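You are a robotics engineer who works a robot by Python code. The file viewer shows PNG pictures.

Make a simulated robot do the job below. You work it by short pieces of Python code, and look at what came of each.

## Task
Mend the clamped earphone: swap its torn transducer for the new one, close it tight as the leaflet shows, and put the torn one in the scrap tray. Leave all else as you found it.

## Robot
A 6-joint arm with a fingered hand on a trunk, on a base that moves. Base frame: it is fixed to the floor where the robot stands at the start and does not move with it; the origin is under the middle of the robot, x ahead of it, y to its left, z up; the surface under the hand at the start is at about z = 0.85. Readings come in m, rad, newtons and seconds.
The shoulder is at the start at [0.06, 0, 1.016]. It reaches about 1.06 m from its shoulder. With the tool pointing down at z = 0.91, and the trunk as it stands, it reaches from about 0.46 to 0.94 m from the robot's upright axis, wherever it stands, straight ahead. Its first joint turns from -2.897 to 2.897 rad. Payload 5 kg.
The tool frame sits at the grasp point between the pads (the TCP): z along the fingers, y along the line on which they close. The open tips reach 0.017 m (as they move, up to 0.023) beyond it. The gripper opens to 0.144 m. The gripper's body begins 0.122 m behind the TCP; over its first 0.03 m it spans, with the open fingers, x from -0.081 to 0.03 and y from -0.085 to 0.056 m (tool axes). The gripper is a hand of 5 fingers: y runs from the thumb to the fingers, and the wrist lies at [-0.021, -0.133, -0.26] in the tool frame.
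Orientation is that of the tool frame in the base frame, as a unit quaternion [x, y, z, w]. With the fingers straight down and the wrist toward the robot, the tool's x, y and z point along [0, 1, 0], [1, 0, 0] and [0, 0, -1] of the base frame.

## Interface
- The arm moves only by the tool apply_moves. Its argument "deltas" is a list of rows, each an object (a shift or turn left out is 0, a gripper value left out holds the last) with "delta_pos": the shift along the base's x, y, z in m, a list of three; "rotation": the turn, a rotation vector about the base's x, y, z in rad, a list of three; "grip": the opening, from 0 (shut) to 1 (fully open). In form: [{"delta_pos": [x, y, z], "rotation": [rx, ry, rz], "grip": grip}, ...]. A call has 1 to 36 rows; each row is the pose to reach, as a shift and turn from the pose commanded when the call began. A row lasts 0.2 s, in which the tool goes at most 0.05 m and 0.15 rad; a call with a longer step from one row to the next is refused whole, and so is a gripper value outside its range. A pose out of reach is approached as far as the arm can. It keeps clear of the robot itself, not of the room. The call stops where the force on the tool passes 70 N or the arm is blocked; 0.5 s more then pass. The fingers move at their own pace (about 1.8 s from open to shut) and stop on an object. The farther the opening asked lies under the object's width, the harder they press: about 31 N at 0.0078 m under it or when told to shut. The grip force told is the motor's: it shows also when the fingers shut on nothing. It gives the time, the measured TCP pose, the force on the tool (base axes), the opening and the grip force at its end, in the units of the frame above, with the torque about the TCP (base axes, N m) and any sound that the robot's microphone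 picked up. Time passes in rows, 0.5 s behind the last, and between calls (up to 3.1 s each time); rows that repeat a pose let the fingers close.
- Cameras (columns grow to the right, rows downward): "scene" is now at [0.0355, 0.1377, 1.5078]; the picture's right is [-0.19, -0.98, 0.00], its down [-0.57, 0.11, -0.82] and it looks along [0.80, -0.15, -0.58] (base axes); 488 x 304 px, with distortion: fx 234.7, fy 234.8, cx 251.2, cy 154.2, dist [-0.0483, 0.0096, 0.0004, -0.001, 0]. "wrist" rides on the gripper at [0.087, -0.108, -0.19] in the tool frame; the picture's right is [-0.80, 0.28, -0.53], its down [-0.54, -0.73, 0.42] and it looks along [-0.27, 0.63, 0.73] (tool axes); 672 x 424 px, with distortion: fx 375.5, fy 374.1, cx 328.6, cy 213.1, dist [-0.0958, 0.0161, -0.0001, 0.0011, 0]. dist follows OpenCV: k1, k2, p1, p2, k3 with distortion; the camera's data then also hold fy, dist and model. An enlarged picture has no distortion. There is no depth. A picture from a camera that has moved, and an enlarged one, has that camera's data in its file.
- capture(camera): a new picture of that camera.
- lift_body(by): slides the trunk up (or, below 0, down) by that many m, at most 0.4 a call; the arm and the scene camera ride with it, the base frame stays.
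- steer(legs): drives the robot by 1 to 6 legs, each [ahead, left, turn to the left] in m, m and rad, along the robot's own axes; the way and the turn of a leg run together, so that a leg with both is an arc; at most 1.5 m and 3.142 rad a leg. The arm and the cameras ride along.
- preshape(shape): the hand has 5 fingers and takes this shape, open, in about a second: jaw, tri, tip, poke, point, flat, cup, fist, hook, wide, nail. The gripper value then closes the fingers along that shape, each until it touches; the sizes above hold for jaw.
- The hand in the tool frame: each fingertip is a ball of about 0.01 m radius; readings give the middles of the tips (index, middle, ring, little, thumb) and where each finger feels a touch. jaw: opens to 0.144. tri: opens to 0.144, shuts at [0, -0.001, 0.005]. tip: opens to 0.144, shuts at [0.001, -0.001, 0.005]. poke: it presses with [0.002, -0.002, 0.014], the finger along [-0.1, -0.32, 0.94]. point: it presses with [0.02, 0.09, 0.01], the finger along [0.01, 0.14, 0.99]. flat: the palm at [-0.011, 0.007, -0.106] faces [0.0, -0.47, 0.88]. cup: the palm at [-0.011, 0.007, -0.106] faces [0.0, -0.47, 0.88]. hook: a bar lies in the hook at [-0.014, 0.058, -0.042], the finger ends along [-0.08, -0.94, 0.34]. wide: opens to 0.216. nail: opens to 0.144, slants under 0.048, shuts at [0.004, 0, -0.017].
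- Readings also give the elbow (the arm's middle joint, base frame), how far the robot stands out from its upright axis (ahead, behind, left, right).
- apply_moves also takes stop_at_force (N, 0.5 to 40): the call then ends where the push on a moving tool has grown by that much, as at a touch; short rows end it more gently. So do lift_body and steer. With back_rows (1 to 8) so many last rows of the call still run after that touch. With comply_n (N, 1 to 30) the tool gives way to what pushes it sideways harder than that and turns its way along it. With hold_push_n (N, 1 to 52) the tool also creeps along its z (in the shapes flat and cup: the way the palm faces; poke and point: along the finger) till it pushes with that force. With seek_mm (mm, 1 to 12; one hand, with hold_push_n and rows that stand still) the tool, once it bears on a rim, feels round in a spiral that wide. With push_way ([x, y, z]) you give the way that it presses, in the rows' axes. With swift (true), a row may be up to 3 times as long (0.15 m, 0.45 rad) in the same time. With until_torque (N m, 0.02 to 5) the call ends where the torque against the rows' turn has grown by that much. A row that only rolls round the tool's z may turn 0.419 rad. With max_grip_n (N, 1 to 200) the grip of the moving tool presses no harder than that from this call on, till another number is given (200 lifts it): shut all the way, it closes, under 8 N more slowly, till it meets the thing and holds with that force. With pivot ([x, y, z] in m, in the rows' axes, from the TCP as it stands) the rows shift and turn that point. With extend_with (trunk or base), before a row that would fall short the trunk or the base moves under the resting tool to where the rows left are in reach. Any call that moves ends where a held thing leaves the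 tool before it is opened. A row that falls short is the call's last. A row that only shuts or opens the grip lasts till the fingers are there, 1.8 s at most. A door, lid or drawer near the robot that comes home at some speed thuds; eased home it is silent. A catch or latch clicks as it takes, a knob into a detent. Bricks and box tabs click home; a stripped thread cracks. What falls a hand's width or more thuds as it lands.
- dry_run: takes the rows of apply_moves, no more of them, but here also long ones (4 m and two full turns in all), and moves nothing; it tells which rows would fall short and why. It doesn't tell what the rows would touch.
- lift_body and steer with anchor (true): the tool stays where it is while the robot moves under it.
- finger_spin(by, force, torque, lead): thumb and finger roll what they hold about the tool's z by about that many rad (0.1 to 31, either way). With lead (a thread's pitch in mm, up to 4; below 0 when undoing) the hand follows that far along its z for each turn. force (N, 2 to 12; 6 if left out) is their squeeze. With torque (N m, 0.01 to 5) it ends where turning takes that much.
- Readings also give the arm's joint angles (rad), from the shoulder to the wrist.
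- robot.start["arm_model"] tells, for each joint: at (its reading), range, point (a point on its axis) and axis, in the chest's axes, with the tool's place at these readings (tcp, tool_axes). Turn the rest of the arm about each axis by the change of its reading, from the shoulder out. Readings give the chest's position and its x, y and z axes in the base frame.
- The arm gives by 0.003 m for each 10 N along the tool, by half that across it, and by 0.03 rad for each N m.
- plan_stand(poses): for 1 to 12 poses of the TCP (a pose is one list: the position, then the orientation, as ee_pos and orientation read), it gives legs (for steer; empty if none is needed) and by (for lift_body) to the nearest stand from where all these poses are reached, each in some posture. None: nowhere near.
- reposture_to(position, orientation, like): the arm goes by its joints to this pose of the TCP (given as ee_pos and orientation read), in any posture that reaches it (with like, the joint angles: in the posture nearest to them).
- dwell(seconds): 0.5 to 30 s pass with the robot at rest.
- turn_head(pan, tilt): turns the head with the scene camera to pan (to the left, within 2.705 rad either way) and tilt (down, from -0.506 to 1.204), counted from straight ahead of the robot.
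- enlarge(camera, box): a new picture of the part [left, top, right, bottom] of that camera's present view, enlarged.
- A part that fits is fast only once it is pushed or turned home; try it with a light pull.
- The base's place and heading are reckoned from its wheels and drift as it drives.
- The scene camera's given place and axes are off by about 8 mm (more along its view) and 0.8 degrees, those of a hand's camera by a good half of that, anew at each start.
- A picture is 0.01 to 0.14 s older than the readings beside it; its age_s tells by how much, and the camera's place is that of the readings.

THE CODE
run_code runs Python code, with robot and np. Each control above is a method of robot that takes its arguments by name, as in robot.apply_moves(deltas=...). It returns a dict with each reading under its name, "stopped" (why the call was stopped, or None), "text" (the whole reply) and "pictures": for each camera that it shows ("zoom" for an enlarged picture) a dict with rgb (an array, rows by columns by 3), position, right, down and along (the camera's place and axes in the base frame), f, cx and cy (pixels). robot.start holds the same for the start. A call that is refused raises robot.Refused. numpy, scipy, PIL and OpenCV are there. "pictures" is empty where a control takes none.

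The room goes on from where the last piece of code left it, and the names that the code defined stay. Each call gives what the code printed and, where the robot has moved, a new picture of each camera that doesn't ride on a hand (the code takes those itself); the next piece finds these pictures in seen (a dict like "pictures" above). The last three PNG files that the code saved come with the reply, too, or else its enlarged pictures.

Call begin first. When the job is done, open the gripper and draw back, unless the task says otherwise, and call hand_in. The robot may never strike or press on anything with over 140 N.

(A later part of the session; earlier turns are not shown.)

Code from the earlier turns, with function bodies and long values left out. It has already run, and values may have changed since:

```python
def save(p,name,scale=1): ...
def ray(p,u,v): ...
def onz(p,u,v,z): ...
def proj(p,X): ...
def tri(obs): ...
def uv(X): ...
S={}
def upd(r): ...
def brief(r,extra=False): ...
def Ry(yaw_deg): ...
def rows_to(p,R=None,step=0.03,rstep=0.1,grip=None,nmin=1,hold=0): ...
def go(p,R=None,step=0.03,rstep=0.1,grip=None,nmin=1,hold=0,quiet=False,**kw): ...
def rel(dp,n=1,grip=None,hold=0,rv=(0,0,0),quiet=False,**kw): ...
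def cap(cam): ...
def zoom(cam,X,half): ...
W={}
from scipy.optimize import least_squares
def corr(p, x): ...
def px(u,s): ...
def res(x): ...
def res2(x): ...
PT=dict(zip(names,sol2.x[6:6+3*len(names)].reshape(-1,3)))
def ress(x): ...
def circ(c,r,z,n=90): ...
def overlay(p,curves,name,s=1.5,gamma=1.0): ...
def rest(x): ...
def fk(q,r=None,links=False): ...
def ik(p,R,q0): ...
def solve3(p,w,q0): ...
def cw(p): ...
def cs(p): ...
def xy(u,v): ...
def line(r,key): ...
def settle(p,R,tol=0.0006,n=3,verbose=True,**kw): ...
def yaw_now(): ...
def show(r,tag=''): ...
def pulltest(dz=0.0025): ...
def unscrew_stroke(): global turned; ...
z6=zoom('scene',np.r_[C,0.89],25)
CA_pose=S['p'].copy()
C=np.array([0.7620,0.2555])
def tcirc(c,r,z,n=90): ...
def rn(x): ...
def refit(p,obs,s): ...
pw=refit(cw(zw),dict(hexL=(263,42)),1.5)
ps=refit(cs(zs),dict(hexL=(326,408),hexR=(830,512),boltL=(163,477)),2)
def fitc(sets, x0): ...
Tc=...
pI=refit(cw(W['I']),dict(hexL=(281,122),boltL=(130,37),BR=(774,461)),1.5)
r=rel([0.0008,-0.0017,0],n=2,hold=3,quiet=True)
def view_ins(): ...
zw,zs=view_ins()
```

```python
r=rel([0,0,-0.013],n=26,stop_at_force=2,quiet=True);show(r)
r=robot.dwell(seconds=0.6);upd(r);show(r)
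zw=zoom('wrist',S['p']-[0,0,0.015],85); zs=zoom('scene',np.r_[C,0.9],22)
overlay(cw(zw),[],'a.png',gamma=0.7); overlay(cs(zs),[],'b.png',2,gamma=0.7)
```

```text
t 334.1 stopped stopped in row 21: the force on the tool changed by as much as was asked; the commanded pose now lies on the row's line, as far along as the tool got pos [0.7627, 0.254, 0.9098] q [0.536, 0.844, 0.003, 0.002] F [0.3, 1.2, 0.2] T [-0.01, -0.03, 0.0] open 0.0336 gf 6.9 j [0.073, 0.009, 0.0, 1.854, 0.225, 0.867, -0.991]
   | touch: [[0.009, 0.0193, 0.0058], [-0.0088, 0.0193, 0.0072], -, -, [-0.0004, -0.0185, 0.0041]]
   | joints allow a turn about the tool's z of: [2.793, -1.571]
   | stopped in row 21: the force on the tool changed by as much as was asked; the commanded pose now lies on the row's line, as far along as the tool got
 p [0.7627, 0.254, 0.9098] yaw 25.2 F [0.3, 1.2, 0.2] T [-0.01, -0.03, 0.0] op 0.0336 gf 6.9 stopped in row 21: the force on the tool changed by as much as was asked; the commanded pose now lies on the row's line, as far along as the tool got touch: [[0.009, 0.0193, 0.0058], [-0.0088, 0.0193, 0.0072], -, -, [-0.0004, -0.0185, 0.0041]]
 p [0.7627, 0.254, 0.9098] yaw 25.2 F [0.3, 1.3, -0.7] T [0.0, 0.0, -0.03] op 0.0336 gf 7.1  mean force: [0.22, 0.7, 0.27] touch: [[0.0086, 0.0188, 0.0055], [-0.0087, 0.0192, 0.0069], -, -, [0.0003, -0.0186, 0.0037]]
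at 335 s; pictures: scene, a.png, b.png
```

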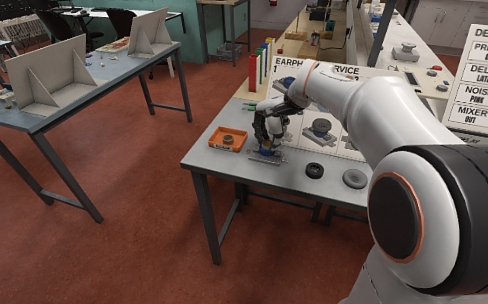

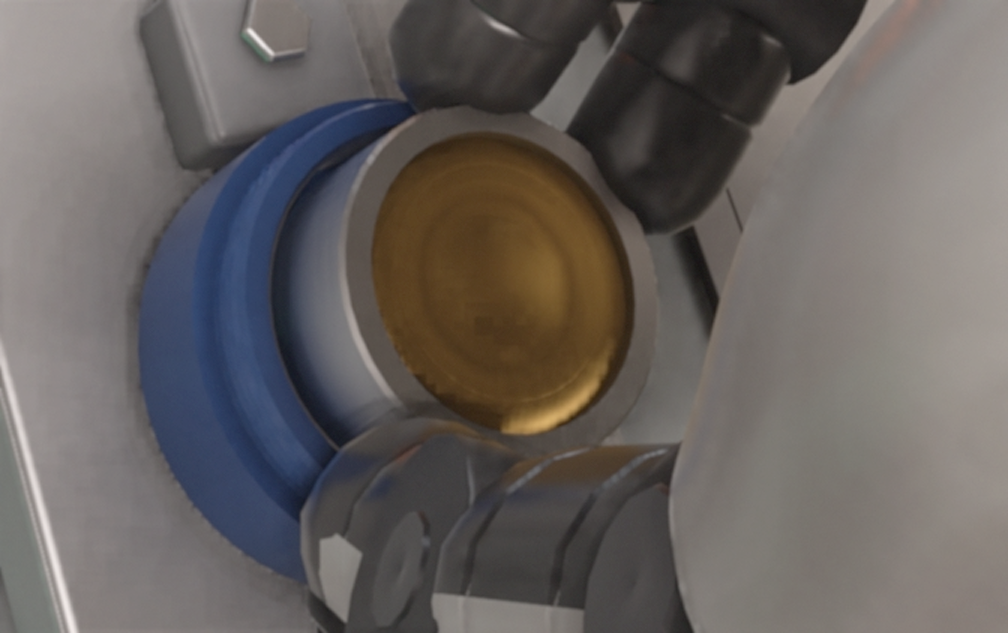

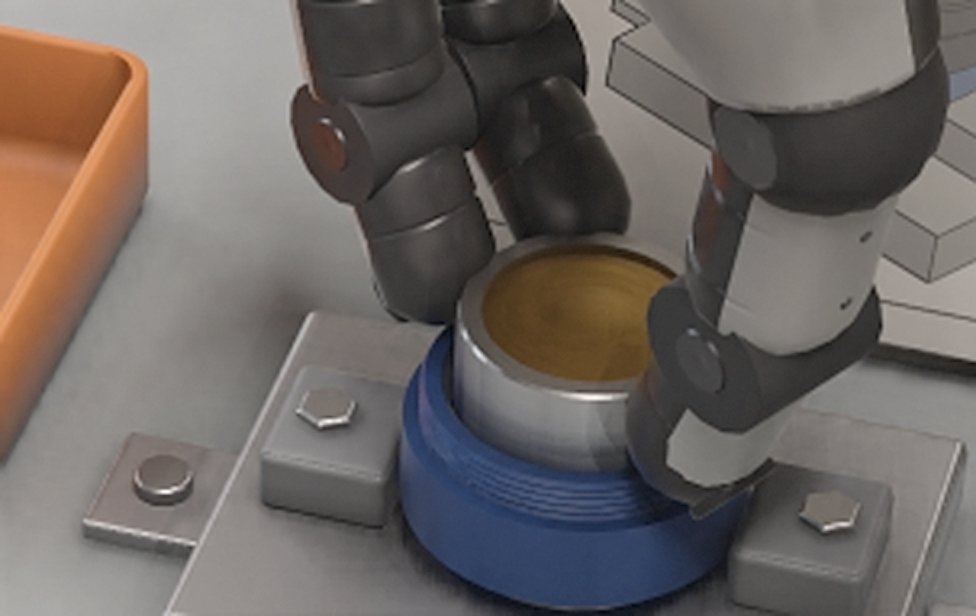

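```python
r=rel([0,0.0006,0],n=1,hold=2,quiet=True);show(r)
r=rel([0,0,-0.007],n=20,stop_at_force=3,quiet=True);show(r)
r=robot.dwell(seconds=0.6);upd(r);show(r)
zw=zoom('wrist',S['p']-[0,0,0.015],85); zs=zoom('scene',np.r_[C,0.9],22)
overlay(cw(zw),[],'a.png',gamma=0.7); overlay(cs(zs),[circ(C,0.02,0.9025)],'b.png',2,gamma=0.7)
```

```text
p [0.7632, 0.2544, 0.9098] yaw 25.2 F [0.0, -0.3, -0.8] T [-0.01, -0.02, 0.0] op 0.0333 gf 6.8  mean force: [-0.3, -0.35, 0.02] touch: [[0.0077, 0.0189, 0.0053], [-0.0093, 0.0192, 0.0065], -, -, [-0.0004, -0.0189, 0.0038]]
t 337.3 stopped stopped in row 7: the force on the tool changed by as much as was asked; the commanded pose now lies on the row's line, as far along as the tool got pos [0.7626, 0.2549, 0.9092] q [0.536, 0.844, 0.002, 0.002] F [1.0, -0.5, 0.7] T [-0.01, -0.03, -0.04] open 0.0328 gf 6.6 j [0.07, 0.009, 0.0, 1.854, 0.222, 0.866, -0.984]
   | touch: [[0.009, 0.0188, 0.006], [-0.0086, 0.0188, 0.0092], -, -, [0.0004, -0.018, 0.0037]]
   | joints allow a turn about the tool's z of: [2.793, -1.571]
   | stopped in row 7: the force on the tool changed by as much as was asked; the commanded pose now lies on the row's line, as far along as the tool got
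 p [0.7626, 0.2549, 0.9092] yaw 25.2 F [1.0, -0.5, 0.7] T [-0.01, -0.03, -0.04] op 0.0328 gf 6.6 stopped in row 7: the force on the tool changed by as much as was asked; the commanded pose now lies on the row's line, as far along as the tool got touch: [[0.009, 0.0188, 0.006], [-0.0086, 0.0188, 0.0092], -, -, [0.0004, -0.018, 0.0037]]
 p [0.7626, 0.2549, 0.9092] yaw 25.2 F [0.7, -0.9, 1.6] T [0.02, -0.07, -0.01] op 0.0328 gf 6.8  mean force: [-0.21, -1.02, 0.77] touch: [[0.0086, 0.0185, 0.0052], [-0.009, 0.0189, 0.0092], -, -, [0.0, -0.019, 0.0042]]
at 338 s; pictures: scene, a.png, b.png
```

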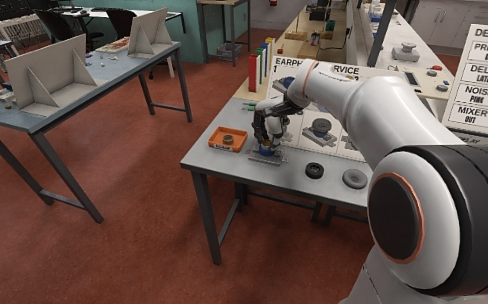

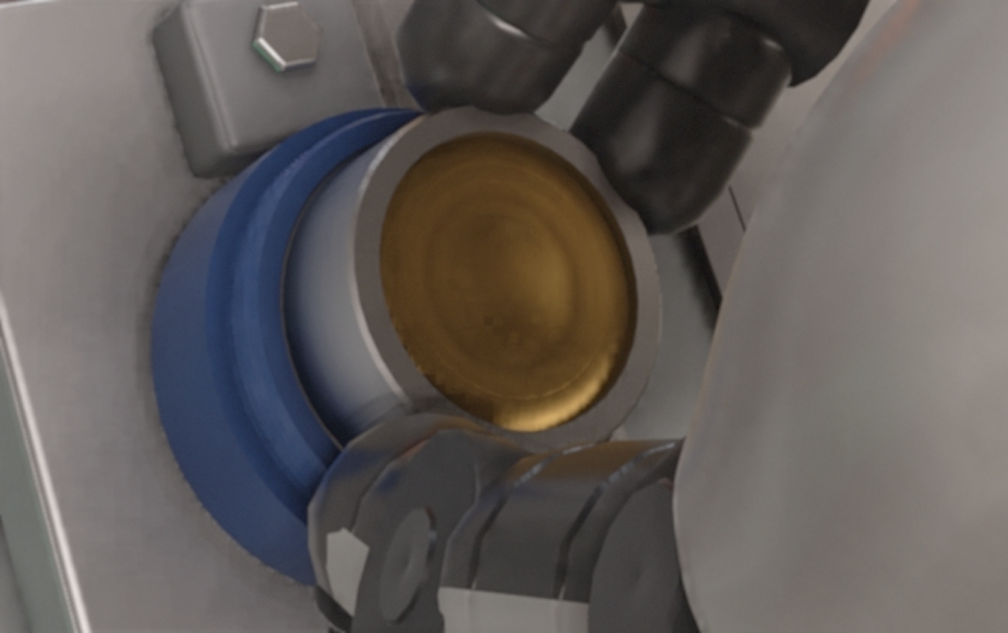

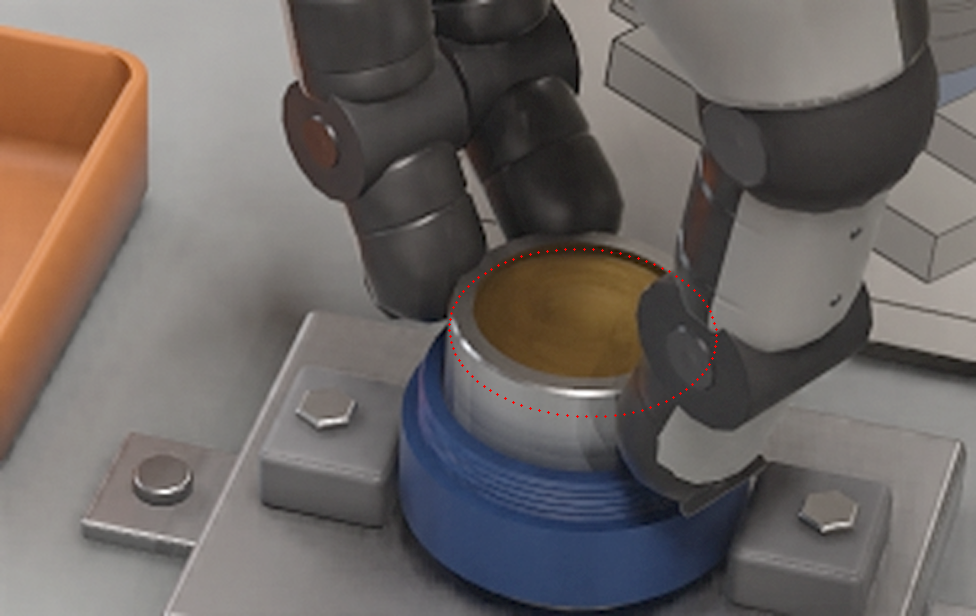

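```python
r=rel([0,-0.0003,0],grip=0.2,hold=4,max_grip_n=2,quiet=True);show(r)
r=rel([0,0,0],grip=0.34,hold=4,quiet=True);show(r)
r=rel([0,0,0.045],n=8,hold=1,quiet=True);show(r)
zw=zoom('wrist',np.r_[C,0.895],80); zs=zoom('scene',np.r_[C,0.89],25)
overlay(cw(zw),[circ(C,0.02,0.9025)],'a.png',gamma=0.8); overlay(cs(zs),[circ(C,0.02,0.9025)],'b.png',2,gamma=0.8)
overlay(cs(z6),[circ(C,0.02,0.9025)],'c.png',2,gamma=0.8)
```

```text
p [0.7623, 0.2546, 0.9089] yaw 25.2 F [0.0, 0.9, 0.9] T [0.03, -0.06, 0.02] op 0.0342 gf 1.9  mean force: [-0.04, 0.63, 1.16] touch: [[0.0076, 0.0182, 0.0059], [-0.0096, 0.0203, 0.0121], -, -, [-0.0008, -0.0197, 0.0042]]
 p [0.7631, 0.2549, 0.9094] yaw 25.2 F [0.6, 0.1, -0.2] T [0.01, -0.01, -0.01] op 0.049 gf 0.0  mean force: [0.03, 0.3, 0.27]
 p [0.7626, 0.2541, 0.9553] yaw 25.2 F [-0.1, 0.7, 0.1] T [0.02, -0.02, -0.04] op 0.049 gf 0.0
at 343 s; pictures: scene, a.png, b.png, c.png
```

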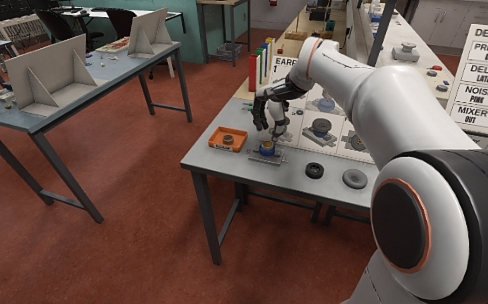

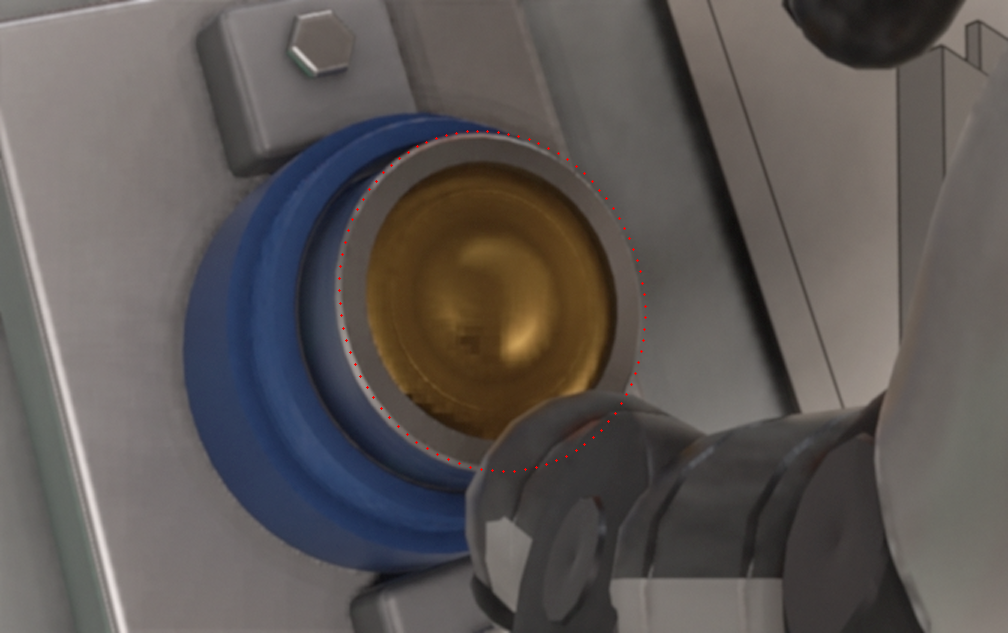

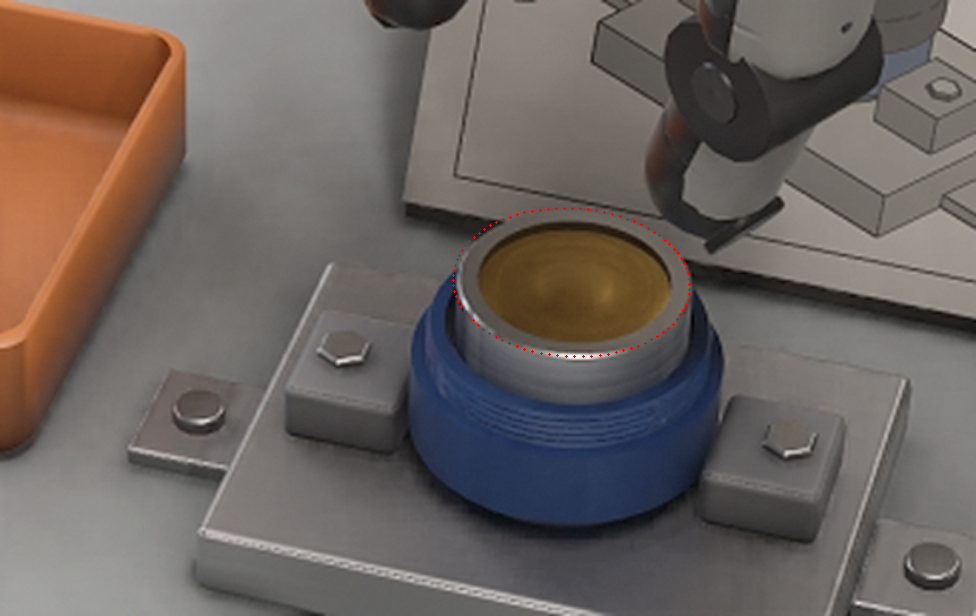

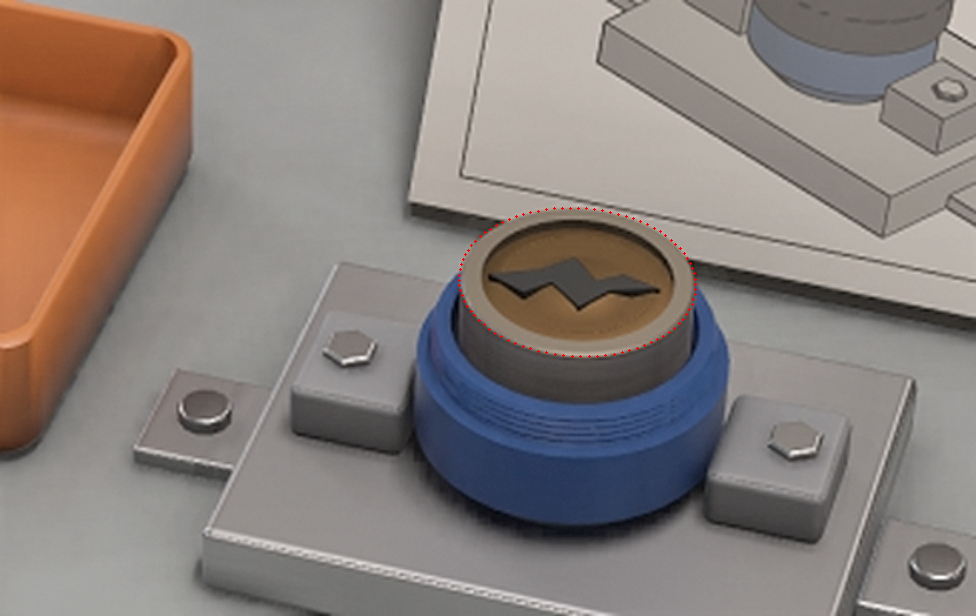

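```python
print(onz(cw(W['ca1']),*px((492,296),1.5),0.8705),CA_pose)
r=go([0.669,0.1138,0.95],Ry(0),step=0.02,grip=0.54,hold=2,quiet=True);show(r)
r=go([0.669,0.1138,0.90],Ry(0),step=0.008,hold=2,quiet=True);show(r)
z=zoom('wrist',np.array([0.669,0.1138,0.87]),110); overlay(cw(z),[circ([0.669,0.1138],0.028,0.8705,60),np.array([[0.669,0.1138,0.8705]])],'a.png',gamma=0.5)
z=zoom('scene',np.array([0.669,0.1138,0.87]),30); overlay(cs(z),[circ([0.669,0.1138],0.028,0.8705,60),np.array([[0.669,0.1138,0.8705]])],'b.png',2,gamma=0.6)
```

```text
[0.6684 0.1152 0.8705] [0.6699 0.113  0.8664]
 p [0.6701, 0.1145, 0.9472] yaw 0.1 F [-0.7, -1.0, -0.9] T [-0.02, 0.01, 0.02] op 0.0757 gf 0.0  mean force: [-0.39, -0.1, 0.25]
 p [0.6672, 0.1134, 0.9006] yaw 0.2 F [1.4, 0.4, 0.0] T [-0.01, 0.05, -0.05] op 0.0757 gf 0.1  mean force: [-0.09, -0.08, -0.56]
at 348 s; pictures: scene, a.png, b.png
```

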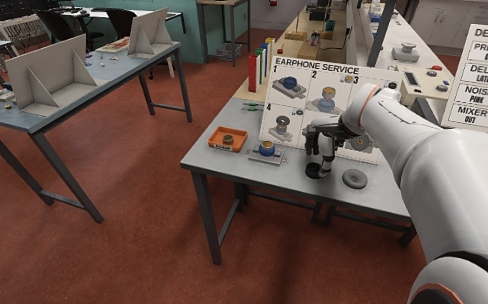

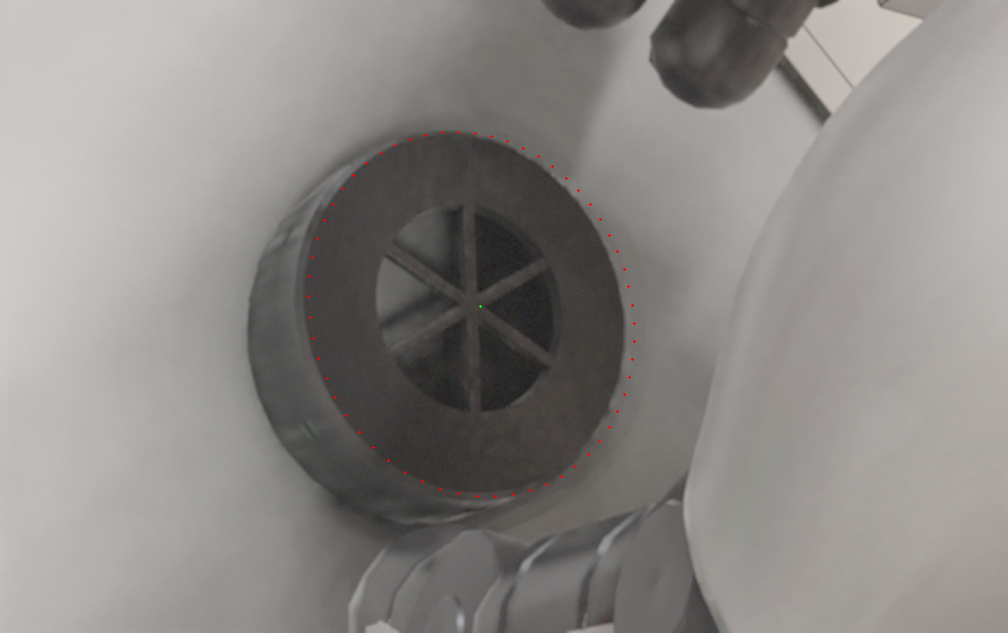

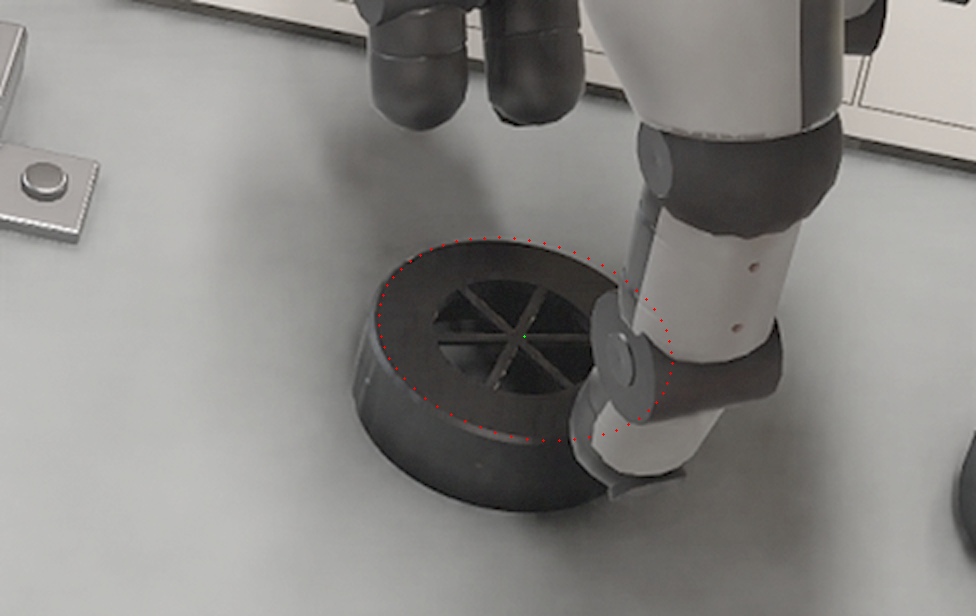

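```python
r=go([0.6683,0.1146,0.8685],Ry(0),step=0.003,stop_at_force=3,quiet=True);show(r)
r=rel([0,0,0],grip=0.2,hold=5,max_grip_n=15,quiet=True);show(r);print(line(r,'fingertips'))
CAgrip=S['p'].copy()
zc0=zoom('wrist',S['p'],130); save(zc0,'c.png',1.5)
r=rel([0,0,0.02],n=4,quiet=True);show(r)
r=rel([0,0,0.065],n=5,quiet=True);show(r)
r=go([C[0],C[1],0.95],Ry(45),step=0.015,hold=2,quiet=True);show(r)
r=go([C[0],C[1],0.926],Ry(45),step=0.004,hold=3,quiet=True,stop_at_force=2);show(r)
def view_cap(zt=-0.002):
    zw=zoom('wrist',S['p']-[0,0,0.015],110); zs=zoom('scene',np.r_[C,0.905],25)
    cur=[tcirc([0.0,0.0],0.028,zt),tcirc([0.0,0.0],0.028,zt+0.02),circ([0.7625,0.2556],0.027,0.885)]
    overlay(cw(zw),cur,'a.png',gamma=0.6); overlay(cs(zs),cur,'b.png',2,gamma=0.6)
    return zw,zs
zw,zs=view_cap()
```

```text
p [0.6694, 0.1162, 0.87] yaw 0.2 F [0.3, 0.4, 0.9] T [0.02, 0.02, -0.02] op 0.0757 gf 0.1 
 p [0.6693, 0.1162, 0.8704] yaw 0.2 F [-0.2, 0.5, -0.5] T [0.01, 0.02, -0.02] op 0.0487 gf 15.5  mean force: [0.02, -0.12, 0.21] touch: [[0.0102, 0.0272, 0.0051], [-0.0093, 0.0272, 0.0063], -, -, [0.0007, -0.0283, 0.0039]]
['fingertips: [[0.0117, 0.0343, 0.005], [-0.0114, 0.0343, 0.0059], [-0.0362, -0.008, -0.0934], [-0.0511, -0.008, -0.1003], [-0.0012, -0.0358, 0.0034]]']
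 p [0.6695, 0.1144, 0.8897] yaw 0.2 F [0.5, 0.2, 0.0] T [-0.05, -0.02, -0.01] op 0.0494 gf 14.6  touch: [[0.0104, 0.0272, 0.0049], [-0.0103, 0.0273, 0.0059], -, -, [0.001, -0.0277, 0.0038]]
 p [0.6688, 0.1166, 0.9549] yaw 0.2 F [-1.5, -0.6, 0.0] T [-0.01, -0.01, 0.0] op 0.0494 gf 14.8  touch: [[0.0105, 0.0269, 0.0049], [-0.0096, 0.0263, 0.006], -, -, [0.0007, -0.0283, 0.004]]
 p [0.7637, 0.2542, 0.9483] yaw 44.7 F [1.1, 0.5, 0.1] T [0.0, -0.01, 0.0] op 0.0494 gf 15.3  mean force: [0.22, 0.26, 0.24] touch: [[0.0108, 0.0269, 0.0054], [-0.0104, 0.0273, 0.0056], -, -, [0.0, -0.028, 0.0041]]
 p [0.7616, 0.2553, 0.9266] yaw 44.8 F [0.3, 0.0, 0.0] T [0.02, 0.01, -0.02] op 0.0494 gf 15.4  mean force: [-0.3, 0.17, -0.23] touch: [[0.011, 0.0283, 0.0049], [-0.01, 0.0265, 0.006], -, -, [0.0009, -0.0282, 0.0036]]
at 360 s; pictures: scene, c.png, a.png, b.png
```

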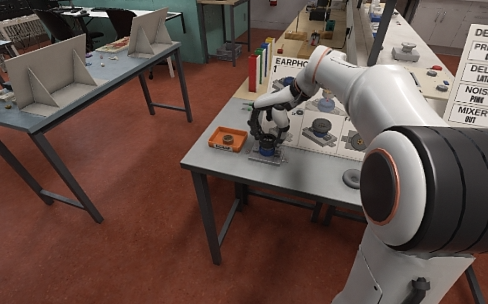

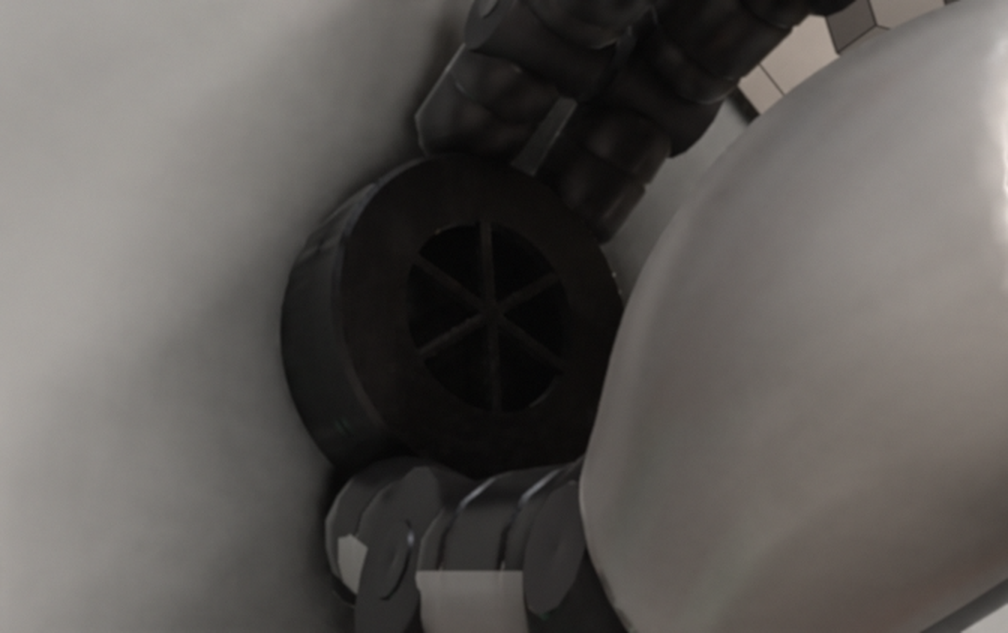

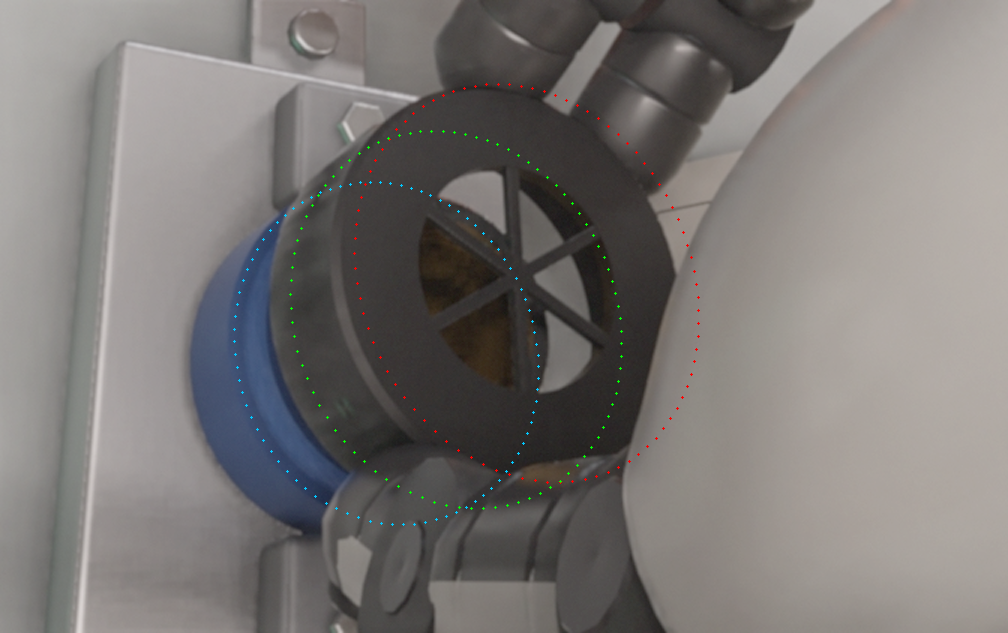

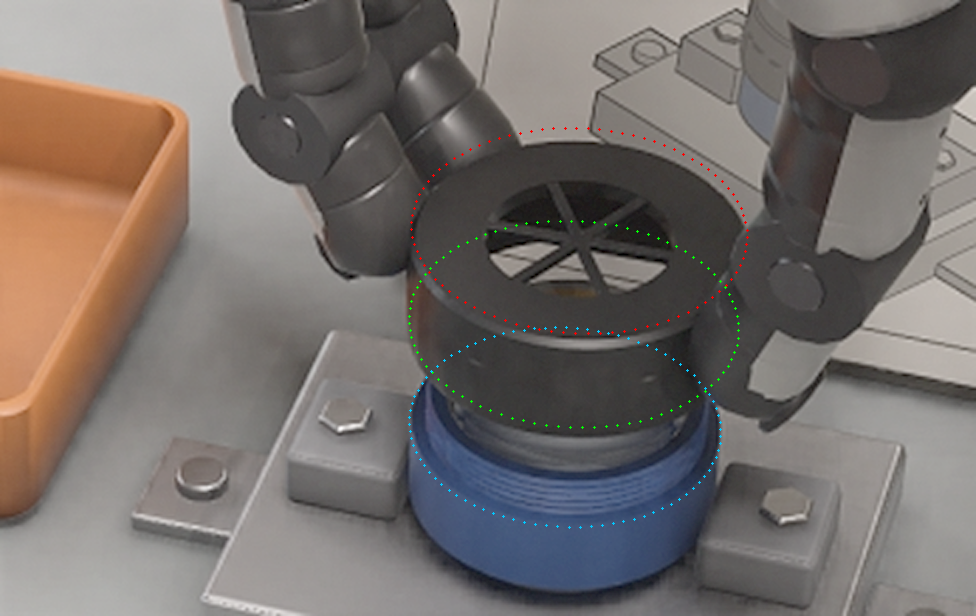

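```python
r=rel([0,0,-0.010],n=10,stop_at_force=2.5,quiet=True);show(r)
zs=zoom('scene',np.r_[C,0.9],25); overlay(cs(zs),[],'c.png',2,gamma=0.6)
if not r['stopped']:
    r=rel([0,0,-0.009],n=24,stop_at_force=3,quiet=True);show(r)
r=robot.dwell(seconds=0.6);upd(r);show(r)
zw=zoom('wrist',S['p']-[0,0,0.015],110); zs=zoom('scene',np.r_[C,0.9],25)
cur=[circ(C,0.028,0.9106)]
overlay(cw(zw),cur,'a.png',gamma=0.6); overlay(cs(zs),cur,'b.png',2,gamma=0.6)
```

```text
p [0.7605, 0.2563, 0.9166] yaw 44.8 F [0.1, -0.7, -0.3] T [0.0, -0.01, 0.01] op 0.0494 gf 14.3  touch: [[0.0111, 0.0275, 0.0052], [-0.0096, 0.0264, 0.0069], -, -, [0.0015, -0.0284, 0.0038]]
t 367.2 stopped stopped in row 22: the force on the tool changed by as much as was asked; the commanded pose now lies on the row's line, as far along as the tool got pos [0.7619, 0.2555, 0.9102] q [0.385, 0.923, 0.0, 0.001] F [1.9, 0.4, 0.9] T [0.01, 0.01, -0.02] open 0.0494 gf 14.8 j [0.133, 0.105, 0.0, 1.742, 0.318, 1.122, -1.496]
   | touch: [[0.0109, 0.0276, 0.0047], [-0.0101, 0.0274, 0.0055], -, -, [0.003, -0.029, 0.0045]]
   | joints allow a turn about the tool's z of: [3.142, -1.222]
   | stopped in row 22: the force on the tool changed by as much as was asked; the commanded pose now lies on the row's line, as far along as the tool got
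 p [0.7619, 0.2555, 0.9102] yaw 44.7 F [1.9, 0.4, 0.9] T [0.01, 0.01, -0.02] op 0.0494 gf 14.8 stopped in row 22: the force on the tool changed by as much as was asked; the commanded pose now lies on the row's line, as far along as the tool got touch: [[0.0109, 0.0276, 0.0047], [-0.0101, 0.0274, 0.0055], -, -, [0.003, -0.029, 0.0045]]
 p [0.7614, 0.2558, 0.9102] yaw 44.7 F [2.3, -0.9, -0.3] T [0.03, -0.02, -0.03] op 0.0496 gf 15.2  mean force: [2.9, -0.27, 0.08] touch: [[0.0098, 0.0269, 0.0048], [-0.0096, 0.0271, 0.0054], -, -, [-0.0007, -0.028, 0.0045]]
at 368 s; pictures: scene, c.png, a.png, b.png
```

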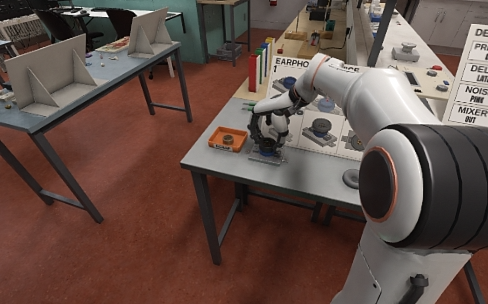

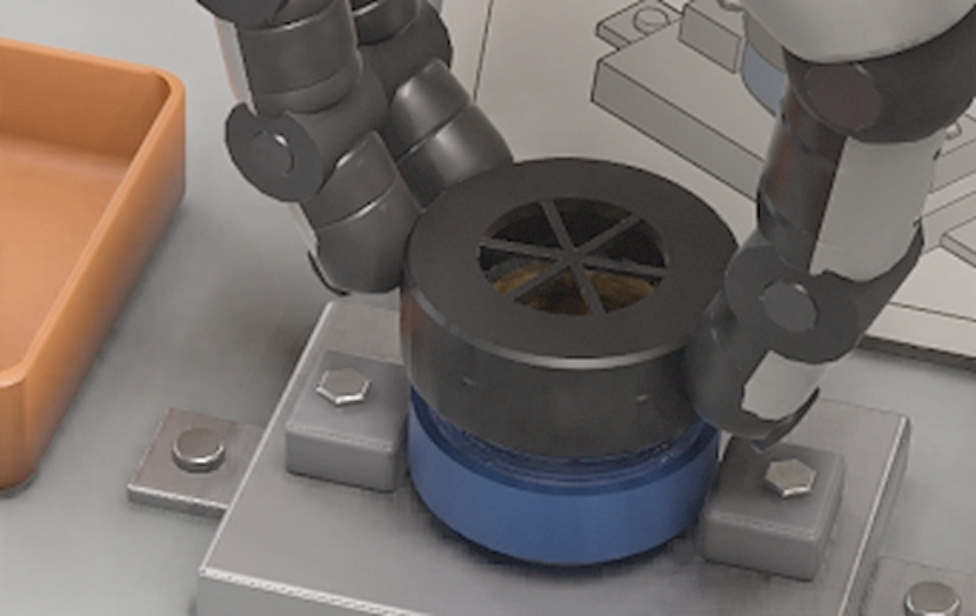

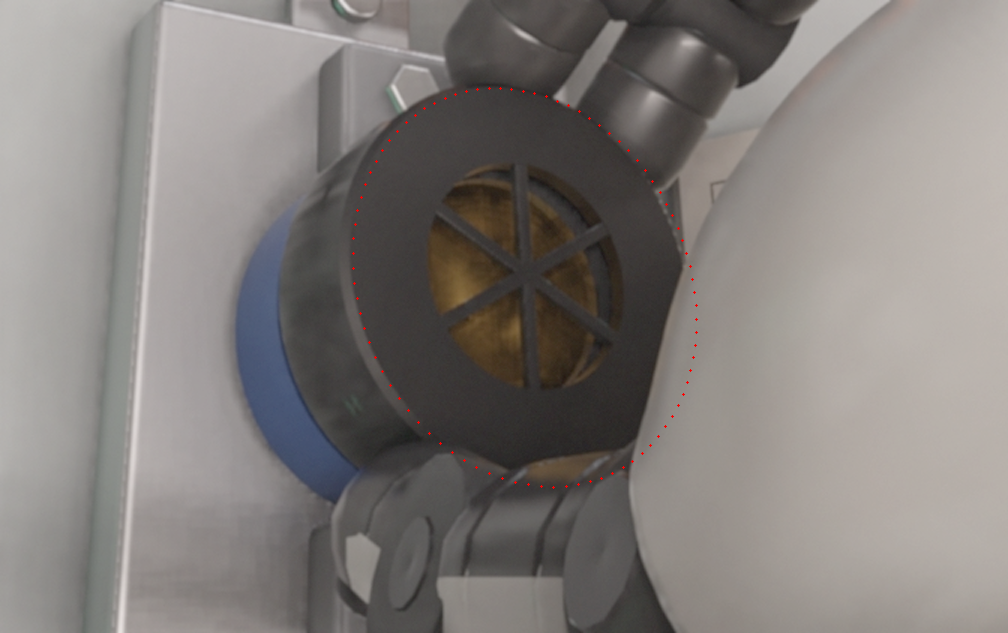

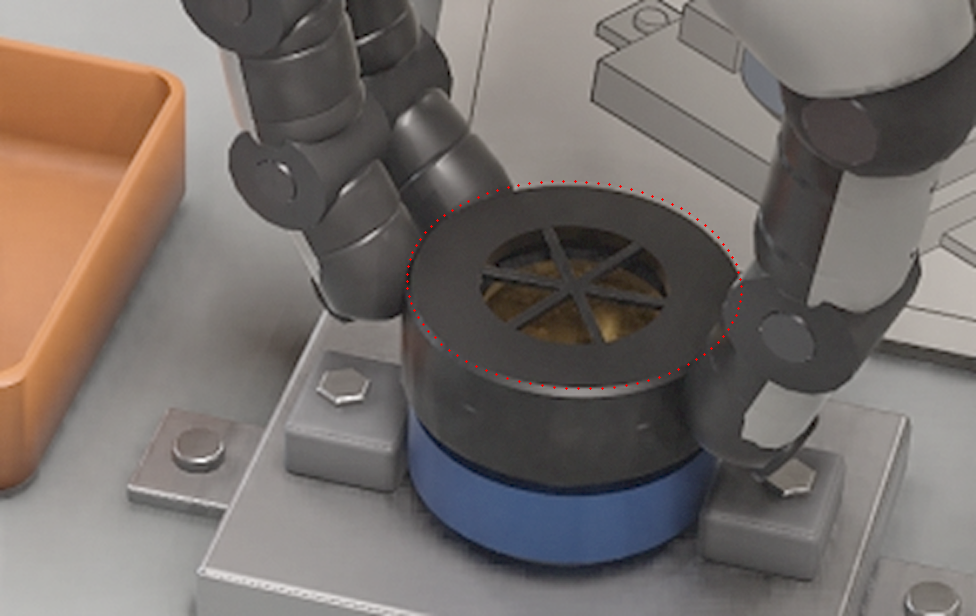

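```python
r=rel([0.001,0,0],n=2,hold=3,quiet=True);show(r)
r=rel([0,0,-0.0015],n=3,hold=3,quiet=True);show(r)
tight=0
for i in range(4):
    r=rel([0,0,-0.00015],n=8,hold=2,rv=[0,0,np.radians(-30)],quiet=True,until_torque=0.15);show(r)
    if r['stopped']: break
    tight+=30
print(tight)
zs=zoom('scene',np.r_[C,0.9],25); overlay(cs(zs),[circ(C,0.028,0.9106)],'b.png',2,gamma=0.6)
```

```text
p [0.7615, 0.2557, 0.9102] yaw 44.7 F [1.7, 1.7, -0.8] T [0.05, -0.02, 0.0] op 0.0496 gf 15.3  mean force: [1.77, 0.96, 0.19] touch: [[0.01, 0.0279, 0.0046], [-0.0107, 0.0271, 0.005], -, -, [0.0004, -0.0283, 0.0036]]
 p [0.7617, 0.2557, 0.91] yaw 44.8 F [1.5, 2.6, 1.7] T [0.06, -0.07, -0.04] op 0.0496 gf 15.1  mean force: [-0.24, 0.98, 1.73] touch: [[0.0106, 0.0268, 0.005], [-0.0094, 0.0269, 0.0052], -, -, [0.0013, -0.0273, 0.0035]]
 p [0.762, 0.2559, 0.9099] yaw 15.1 F [2.2, -0.9, 2.0] T [-0.01, -0.01, 0.02] op 0.0494 gf 14.8  mean force: [1.68, -0.65, 2.37] touch: [[0.0117, 0.0266, 0.005], [-0.0102, 0.0265, 0.0046], -, -, [0.0013, -0.0279, 0.0041]]
 p [0.7621, 0.2559, 0.9098] yaw -15.0 F [2.5, 1.1, 2.1] T [0.02, -0.04, 0.02] op 0.0494 gf 14.5  mean force: [1.94, 0.24, 2.4] touch: [[0.0114, 0.0268, 0.0046], [-0.0097, 0.0272, 0.004], -, -, [0.0008, -0.0279, 0.0046]]
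 p [0.7608, 0.2549, 0.909] yaw -45.2 F [2.5, 1.5, 1.6] T [0.05, 0.0, 0.02] op 0.0494 gf 14.7  mean force: [2.1, 1.69, 2.32] touch: [[0.0118, 0.0273, 0.0052], [-0.0091, 0.0262, 0.0056], -, -, [0.0004, -0.0282, 0.0039]]
 p [0.7609, 0.2549, 0.9089] yaw -75.2 F [3.0, 0.2, 1.6] T [0.0, -0.02, 0.04] op 0.0494 gf 14.9  mean force: [2.9, -0.04, 2.04] touch: [[0.0104, 0.0269, 0.0048], [-0.0082, 0.0268, 0.0043], -, -, [0.001, -0.0286, 0.0041]]
120
at 379 s; pictures: scene, b.png
```

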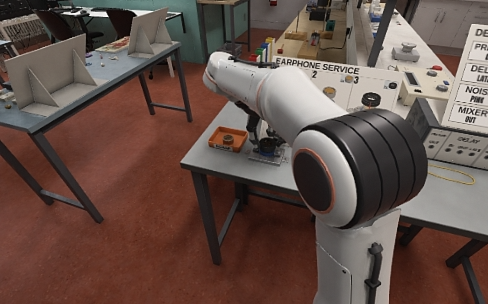

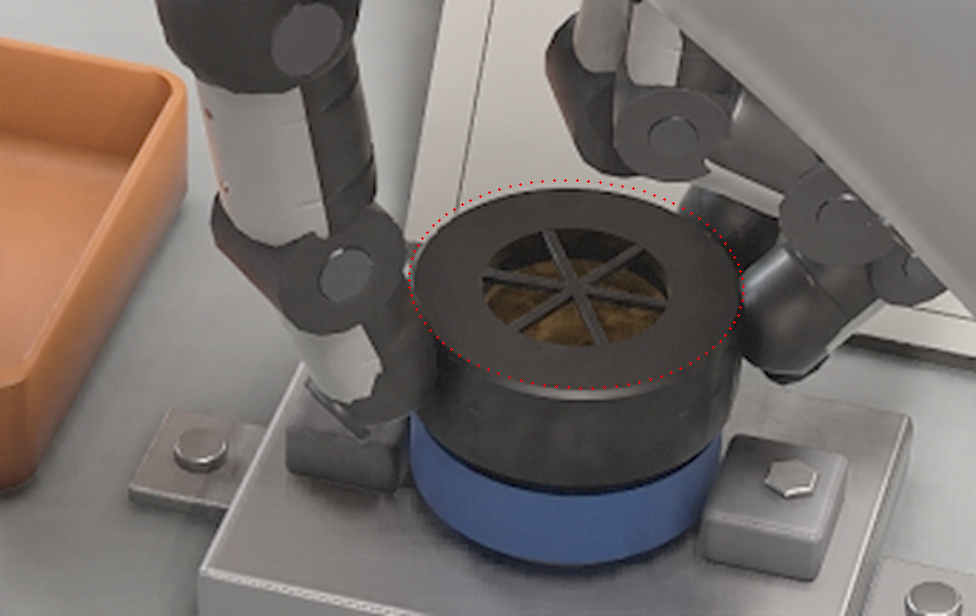

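```python
def screw_stroke(tq=0.15,gf=18,dz=-0.0005,press=0.0008):
    global tight
    rel([0,0,0],grip=0.52,hold=1,quiet=True)
    back=np.radians(45-yaw_now())
    r=rel([0,0,press],n=max(3,int(back/0.115)),hold=1,rv=[0,0,back],quiet=True);y0=yaw_now()
    r=rel([0,0,0],grip=0.2,hold=2,max_grip_n=gf,quiet=True);show(r,'grip')
    r=rel([0,0,-press],n=1,hold=1,quiet=True)
    r=rel([0,0,dz],n=28,hold=1,rv=[0,0,np.radians(-120)],quiet=True,until_torque=tq);show(r,'turn')
    tight+=y0-yaw_now(); print('tight',round(tight))
    return r
rel([0.0006,0,0.0],n=1,quiet=True)
r=screw_stroke()
if not r['stopped']:
    df,dz=pulltest(0.0035); print('df',df,'dz',dz)
    rel([0,0,-0.0035],n=3,quiet=True)
zs=zoom('scene',np.r_[C,0.9],25); overlay(cs(zs),[circ(C,0.028,0.9106)],'b.png',2,gamma=0.6)
```

```text
grip p [0.7628, 0.2549, 0.9093] yaw 45.0 F [0.6, 1.6, -0.7] T [0.03, -0.01, 0.05] op 0.0488 gf 18.1  mean force: [0.96, 0.58, 0.21] touch: [[0.011, 0.0269, 0.0063], [-0.0095, 0.0268, 0.0059], -, -, [0.0008, -0.0273, 0.0043]]
turn p [0.7624, 0.2551, 0.9079] yaw -75.3 F [2.4, -0.4, 3.1] T [-0.05, -0.05, 0.01] op 0.0486 gf 18.3  touch: [[0.0111, 0.0268, 0.0048], [-0.0102, 0.0264, 0.006], -, -, [0.0014, -0.0279, 0.0039]]
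tight 240
pull p [0.7631, 0.2549, 0.9093] yaw -75.3 F [0.8, -0.1, -7.6] T [0.09, 0.05, -0.05] op 0.047 gf 17.5  mean force: [0.86, 0.08, -6.64] touch: [[0.0113, 0.0273, 0.0058], [-0.0094, 0.0268, 0.0059], -, -, [0.0017, -0.0281, 0.0043]]
df -8.94 dz 0.0013999999999999568
at 397 s; pictures: scene, b.png
```

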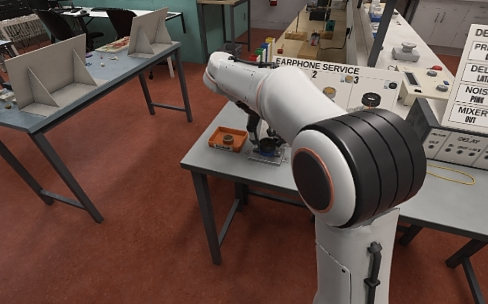

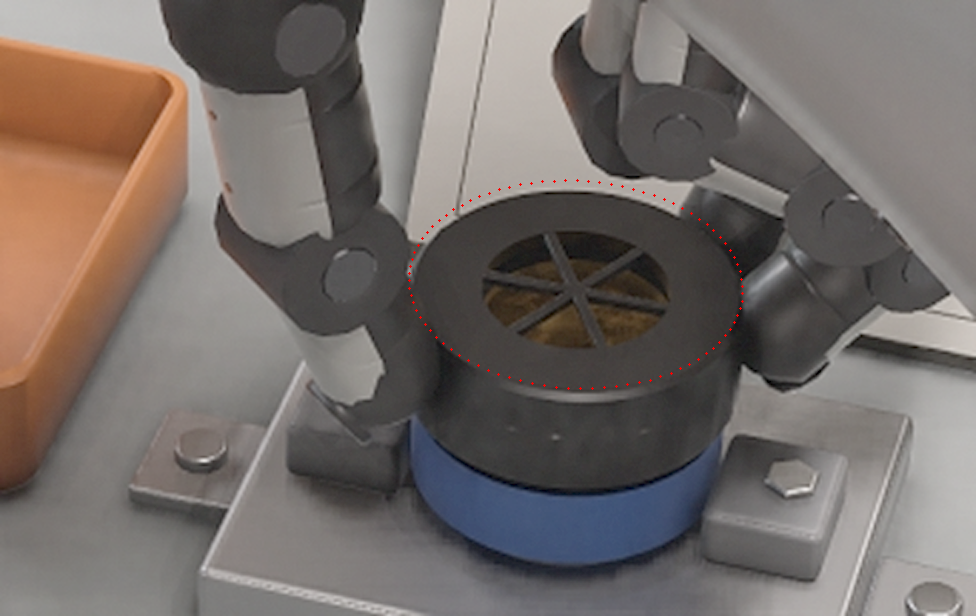

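```python
for k in range(7):
    r=screw_stroke(dz=-0.0006)
    if r['stopped']: break
zs=zoom('scene',np.r_[C,0.9],25); overlay(cs(zs),[circ(C,0.028,0.9058)],'b.png',2,gamma=0.6)
```

```text
grip p [0.7623, 0.2548, 0.9081] yaw 45.1 F [0.2, 1.1, 0.4] T [0.01, -0.07, 0.06] op 0.0492 gf 17.6  mean force: [0.29, 0.1, 0.06] touch: [[0.0109, 0.0277, 0.0055], [-0.0107, 0.0256, 0.0052], -, -, [0.0014, -0.0286, 0.0039]]
turn p [0.7629, 0.2553, 0.9076] yaw -75.3 F [2.0, -0.1, 3.0] T [-0.02, -0.01, 0.06] op 0.0483 gf 17.9  touch: [[0.0114, 0.0265, 0.0048], [-0.0094, 0.0262, 0.0043], -, -, [0.0015, -0.0296, 0.0046]]
tight 361
grip p [0.7633, 0.2544, 0.9078] yaw 44.8 F [0.4, -0.6, -0.8] T [-0.01, -0.04, 0.05] op 0.0488 gf 18.2  mean force: [0.49, 0.22, 0.32] touch: [[0.0111, 0.0262, 0.0053], [-0.0095, 0.0271, 0.0048], -, -, [0.0013, -0.0279, 0.0044]]
turn p [0.7616, 0.2558, 0.9066] yaw -74.6 F [0.1, 0.9, 1.6] T [0.04, 0.02, 0.04] op 0.0483 gf 18.1  touch: [[0.0115, 0.0264, 0.0049], [-0.0101, 0.0259, 0.0049], -, -, [0.0021, -0.0278, 0.0041]]
tight 480
grip p [0.7628, 0.2544, 0.9069] yaw 44.5 F [0.1, 0.2, -0.4] T [0.02, 0.03, 0.03] op 0.0487 gf 17.7  mean force: [0.67, 0.29, 0.11] touch: [[0.0113, 0.0267, 0.0056], [-0.0093, 0.0269, 0.0045], -, -, [0.0015, -0.028, 0.004]]
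turn p [0.7634, 0.2547, 0.9061] yaw -75.5 F [2.0, 1.1, 2.4] T [-0.01, -0.01, 0.0] op 0.0484 gf 18.2  touch: [[0.0128, 0.0252, 0.006], [-0.0101, 0.0261, 0.0061], -, -, [0.0012, -0.0277, 0.0046]]
tight 600
grip p [0.7619, 0.2551, 0.906] yaw 45.2 F [1.2, 1.2, -1.0] T [0.02, 0.0, -0.01] op 0.048 gf 18.4  mean force: [1.23, 0.88, -0.12] touch: [[0.0115, 0.0277, 0.0057], [-0.0103, 0.0272, 0.0064], -, -, [0.0017, -0.0281, 0.0037]]
turn p [0.7632, 0.2544, 0.9047] yaw -74.9 F [0.7, 0.2, -0.1] T [-0.05, -0.01, 0.04] op 0.0484 gf 17.5  touch: [[0.0112, 0.0261, 0.0062], [-0.0094, 0.0265, 0.0059], -, -, [0.0014, -0.0299, 0.0039]]
tight 721
grip p [0.7632, 0.2541, 0.9058] yaw 45.0 F [1.0, 0.0, 0.1] T [0.02, 0.01, -0.02] op 0.0483 gf 17.9  mean force: [1.07, 0.4, 0.07] touch: [[0.0112, 0.0269, 0.006], [-0.0102, 0.026, 0.0062], -, -, [0.0007, -0.0283, 0.004]]
turn p [0.7624, 0.2537, 0.9066] yaw -75.1 F [-0.9, -2.2, 1.2] T [0.01, -0.02, 0.03] op 0.0476 gf 18.4  touch: [[0.0126, 0.0261, 0.0061], [-0.0087, 0.0261, 0.0065], -, -, [0.0006, -0.0291, 0.0045]]
tight 841
grip p [0.7627, 0.2548, 0.9046] yaw 44.8 F [1.1, 0.7, 0.9] T [0.02, -0.05, 0.0] op 0.0493 gf 17.9  mean force: [0.65, 0.71, 0.42] touch: [[0.0115, 0.0276, 0.0056], [-0.0098, 0.0268, 0.0056], -, -, [0.001, -0.028, 0.0036]]
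turn p [0.7626, 0.2558, 0.9051] yaw -75.1 F [1.4, 0.0, 2.7] T [0.08, 0.0, 0.04] op 0.0487 gf 18.0  touch: [[0.0113, 0.0262, 0.005], [-0.0102, 0.0257, 0.0053], -, -, [0.001, -0.0292, 0.0036]]
tight 961
grip p [0.7627, 0.2549, 0.9035] yaw 44.7 F [2.2, -0.5, -0.8] T [0.03, -0.05, -0.05] op 0.0483 gf 17.9  mean force: [0.55, -0.02, -0.04] touch: [[0.0114, 0.0268, 0.0061], [-0.0094, 0.0264, 0.0061], -, -, [0.0014, -0.0289, 0.0041]]
t 496.0 stopped stopped in row 29: the torque grew by the amount asked; the commanded pose is now the measured one pos [0.7613, 0.2548, 0.904] q [0.989, 0.147, 0.0, 0.002] F [1.1, -1.7, -0.2] T [-0.06, 0.01, 0.22] open 0.0474 gf 17.7 j [-0.323, 0.234, 0.0, 1.597, -1.161, 1.655, 1.255]
   | touch: [[0.0108, 0.0266, 0.0058], [-0.0105, 0.0261, 0.0057], -, -, [0.0003, -0.0291, 0.0043]]
   | joints allow a turn about the tool's z of: [1.047, -3.316]
   | stopped in row 29: the torque grew by the amount asked; the commanded pose is now the measured one
turn p [0.7613, 0.2548, 0.904] yaw -73.1 F [1.1, -1.7, -0.2] T [-0.06, 0.01, 0.22] op 0.0474 gf 17.7 stopped in row 29: the torque grew by the amount asked; the commanded pose is now the measured one touch: [[0.0108, 0.0266, 0.0058], [-0.0105, 0.0261, 0.0057], -, -, [0.0003, -0.0291, 0.0043]]
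tight 1079
at 496 s; pictures: scene, b.png
```

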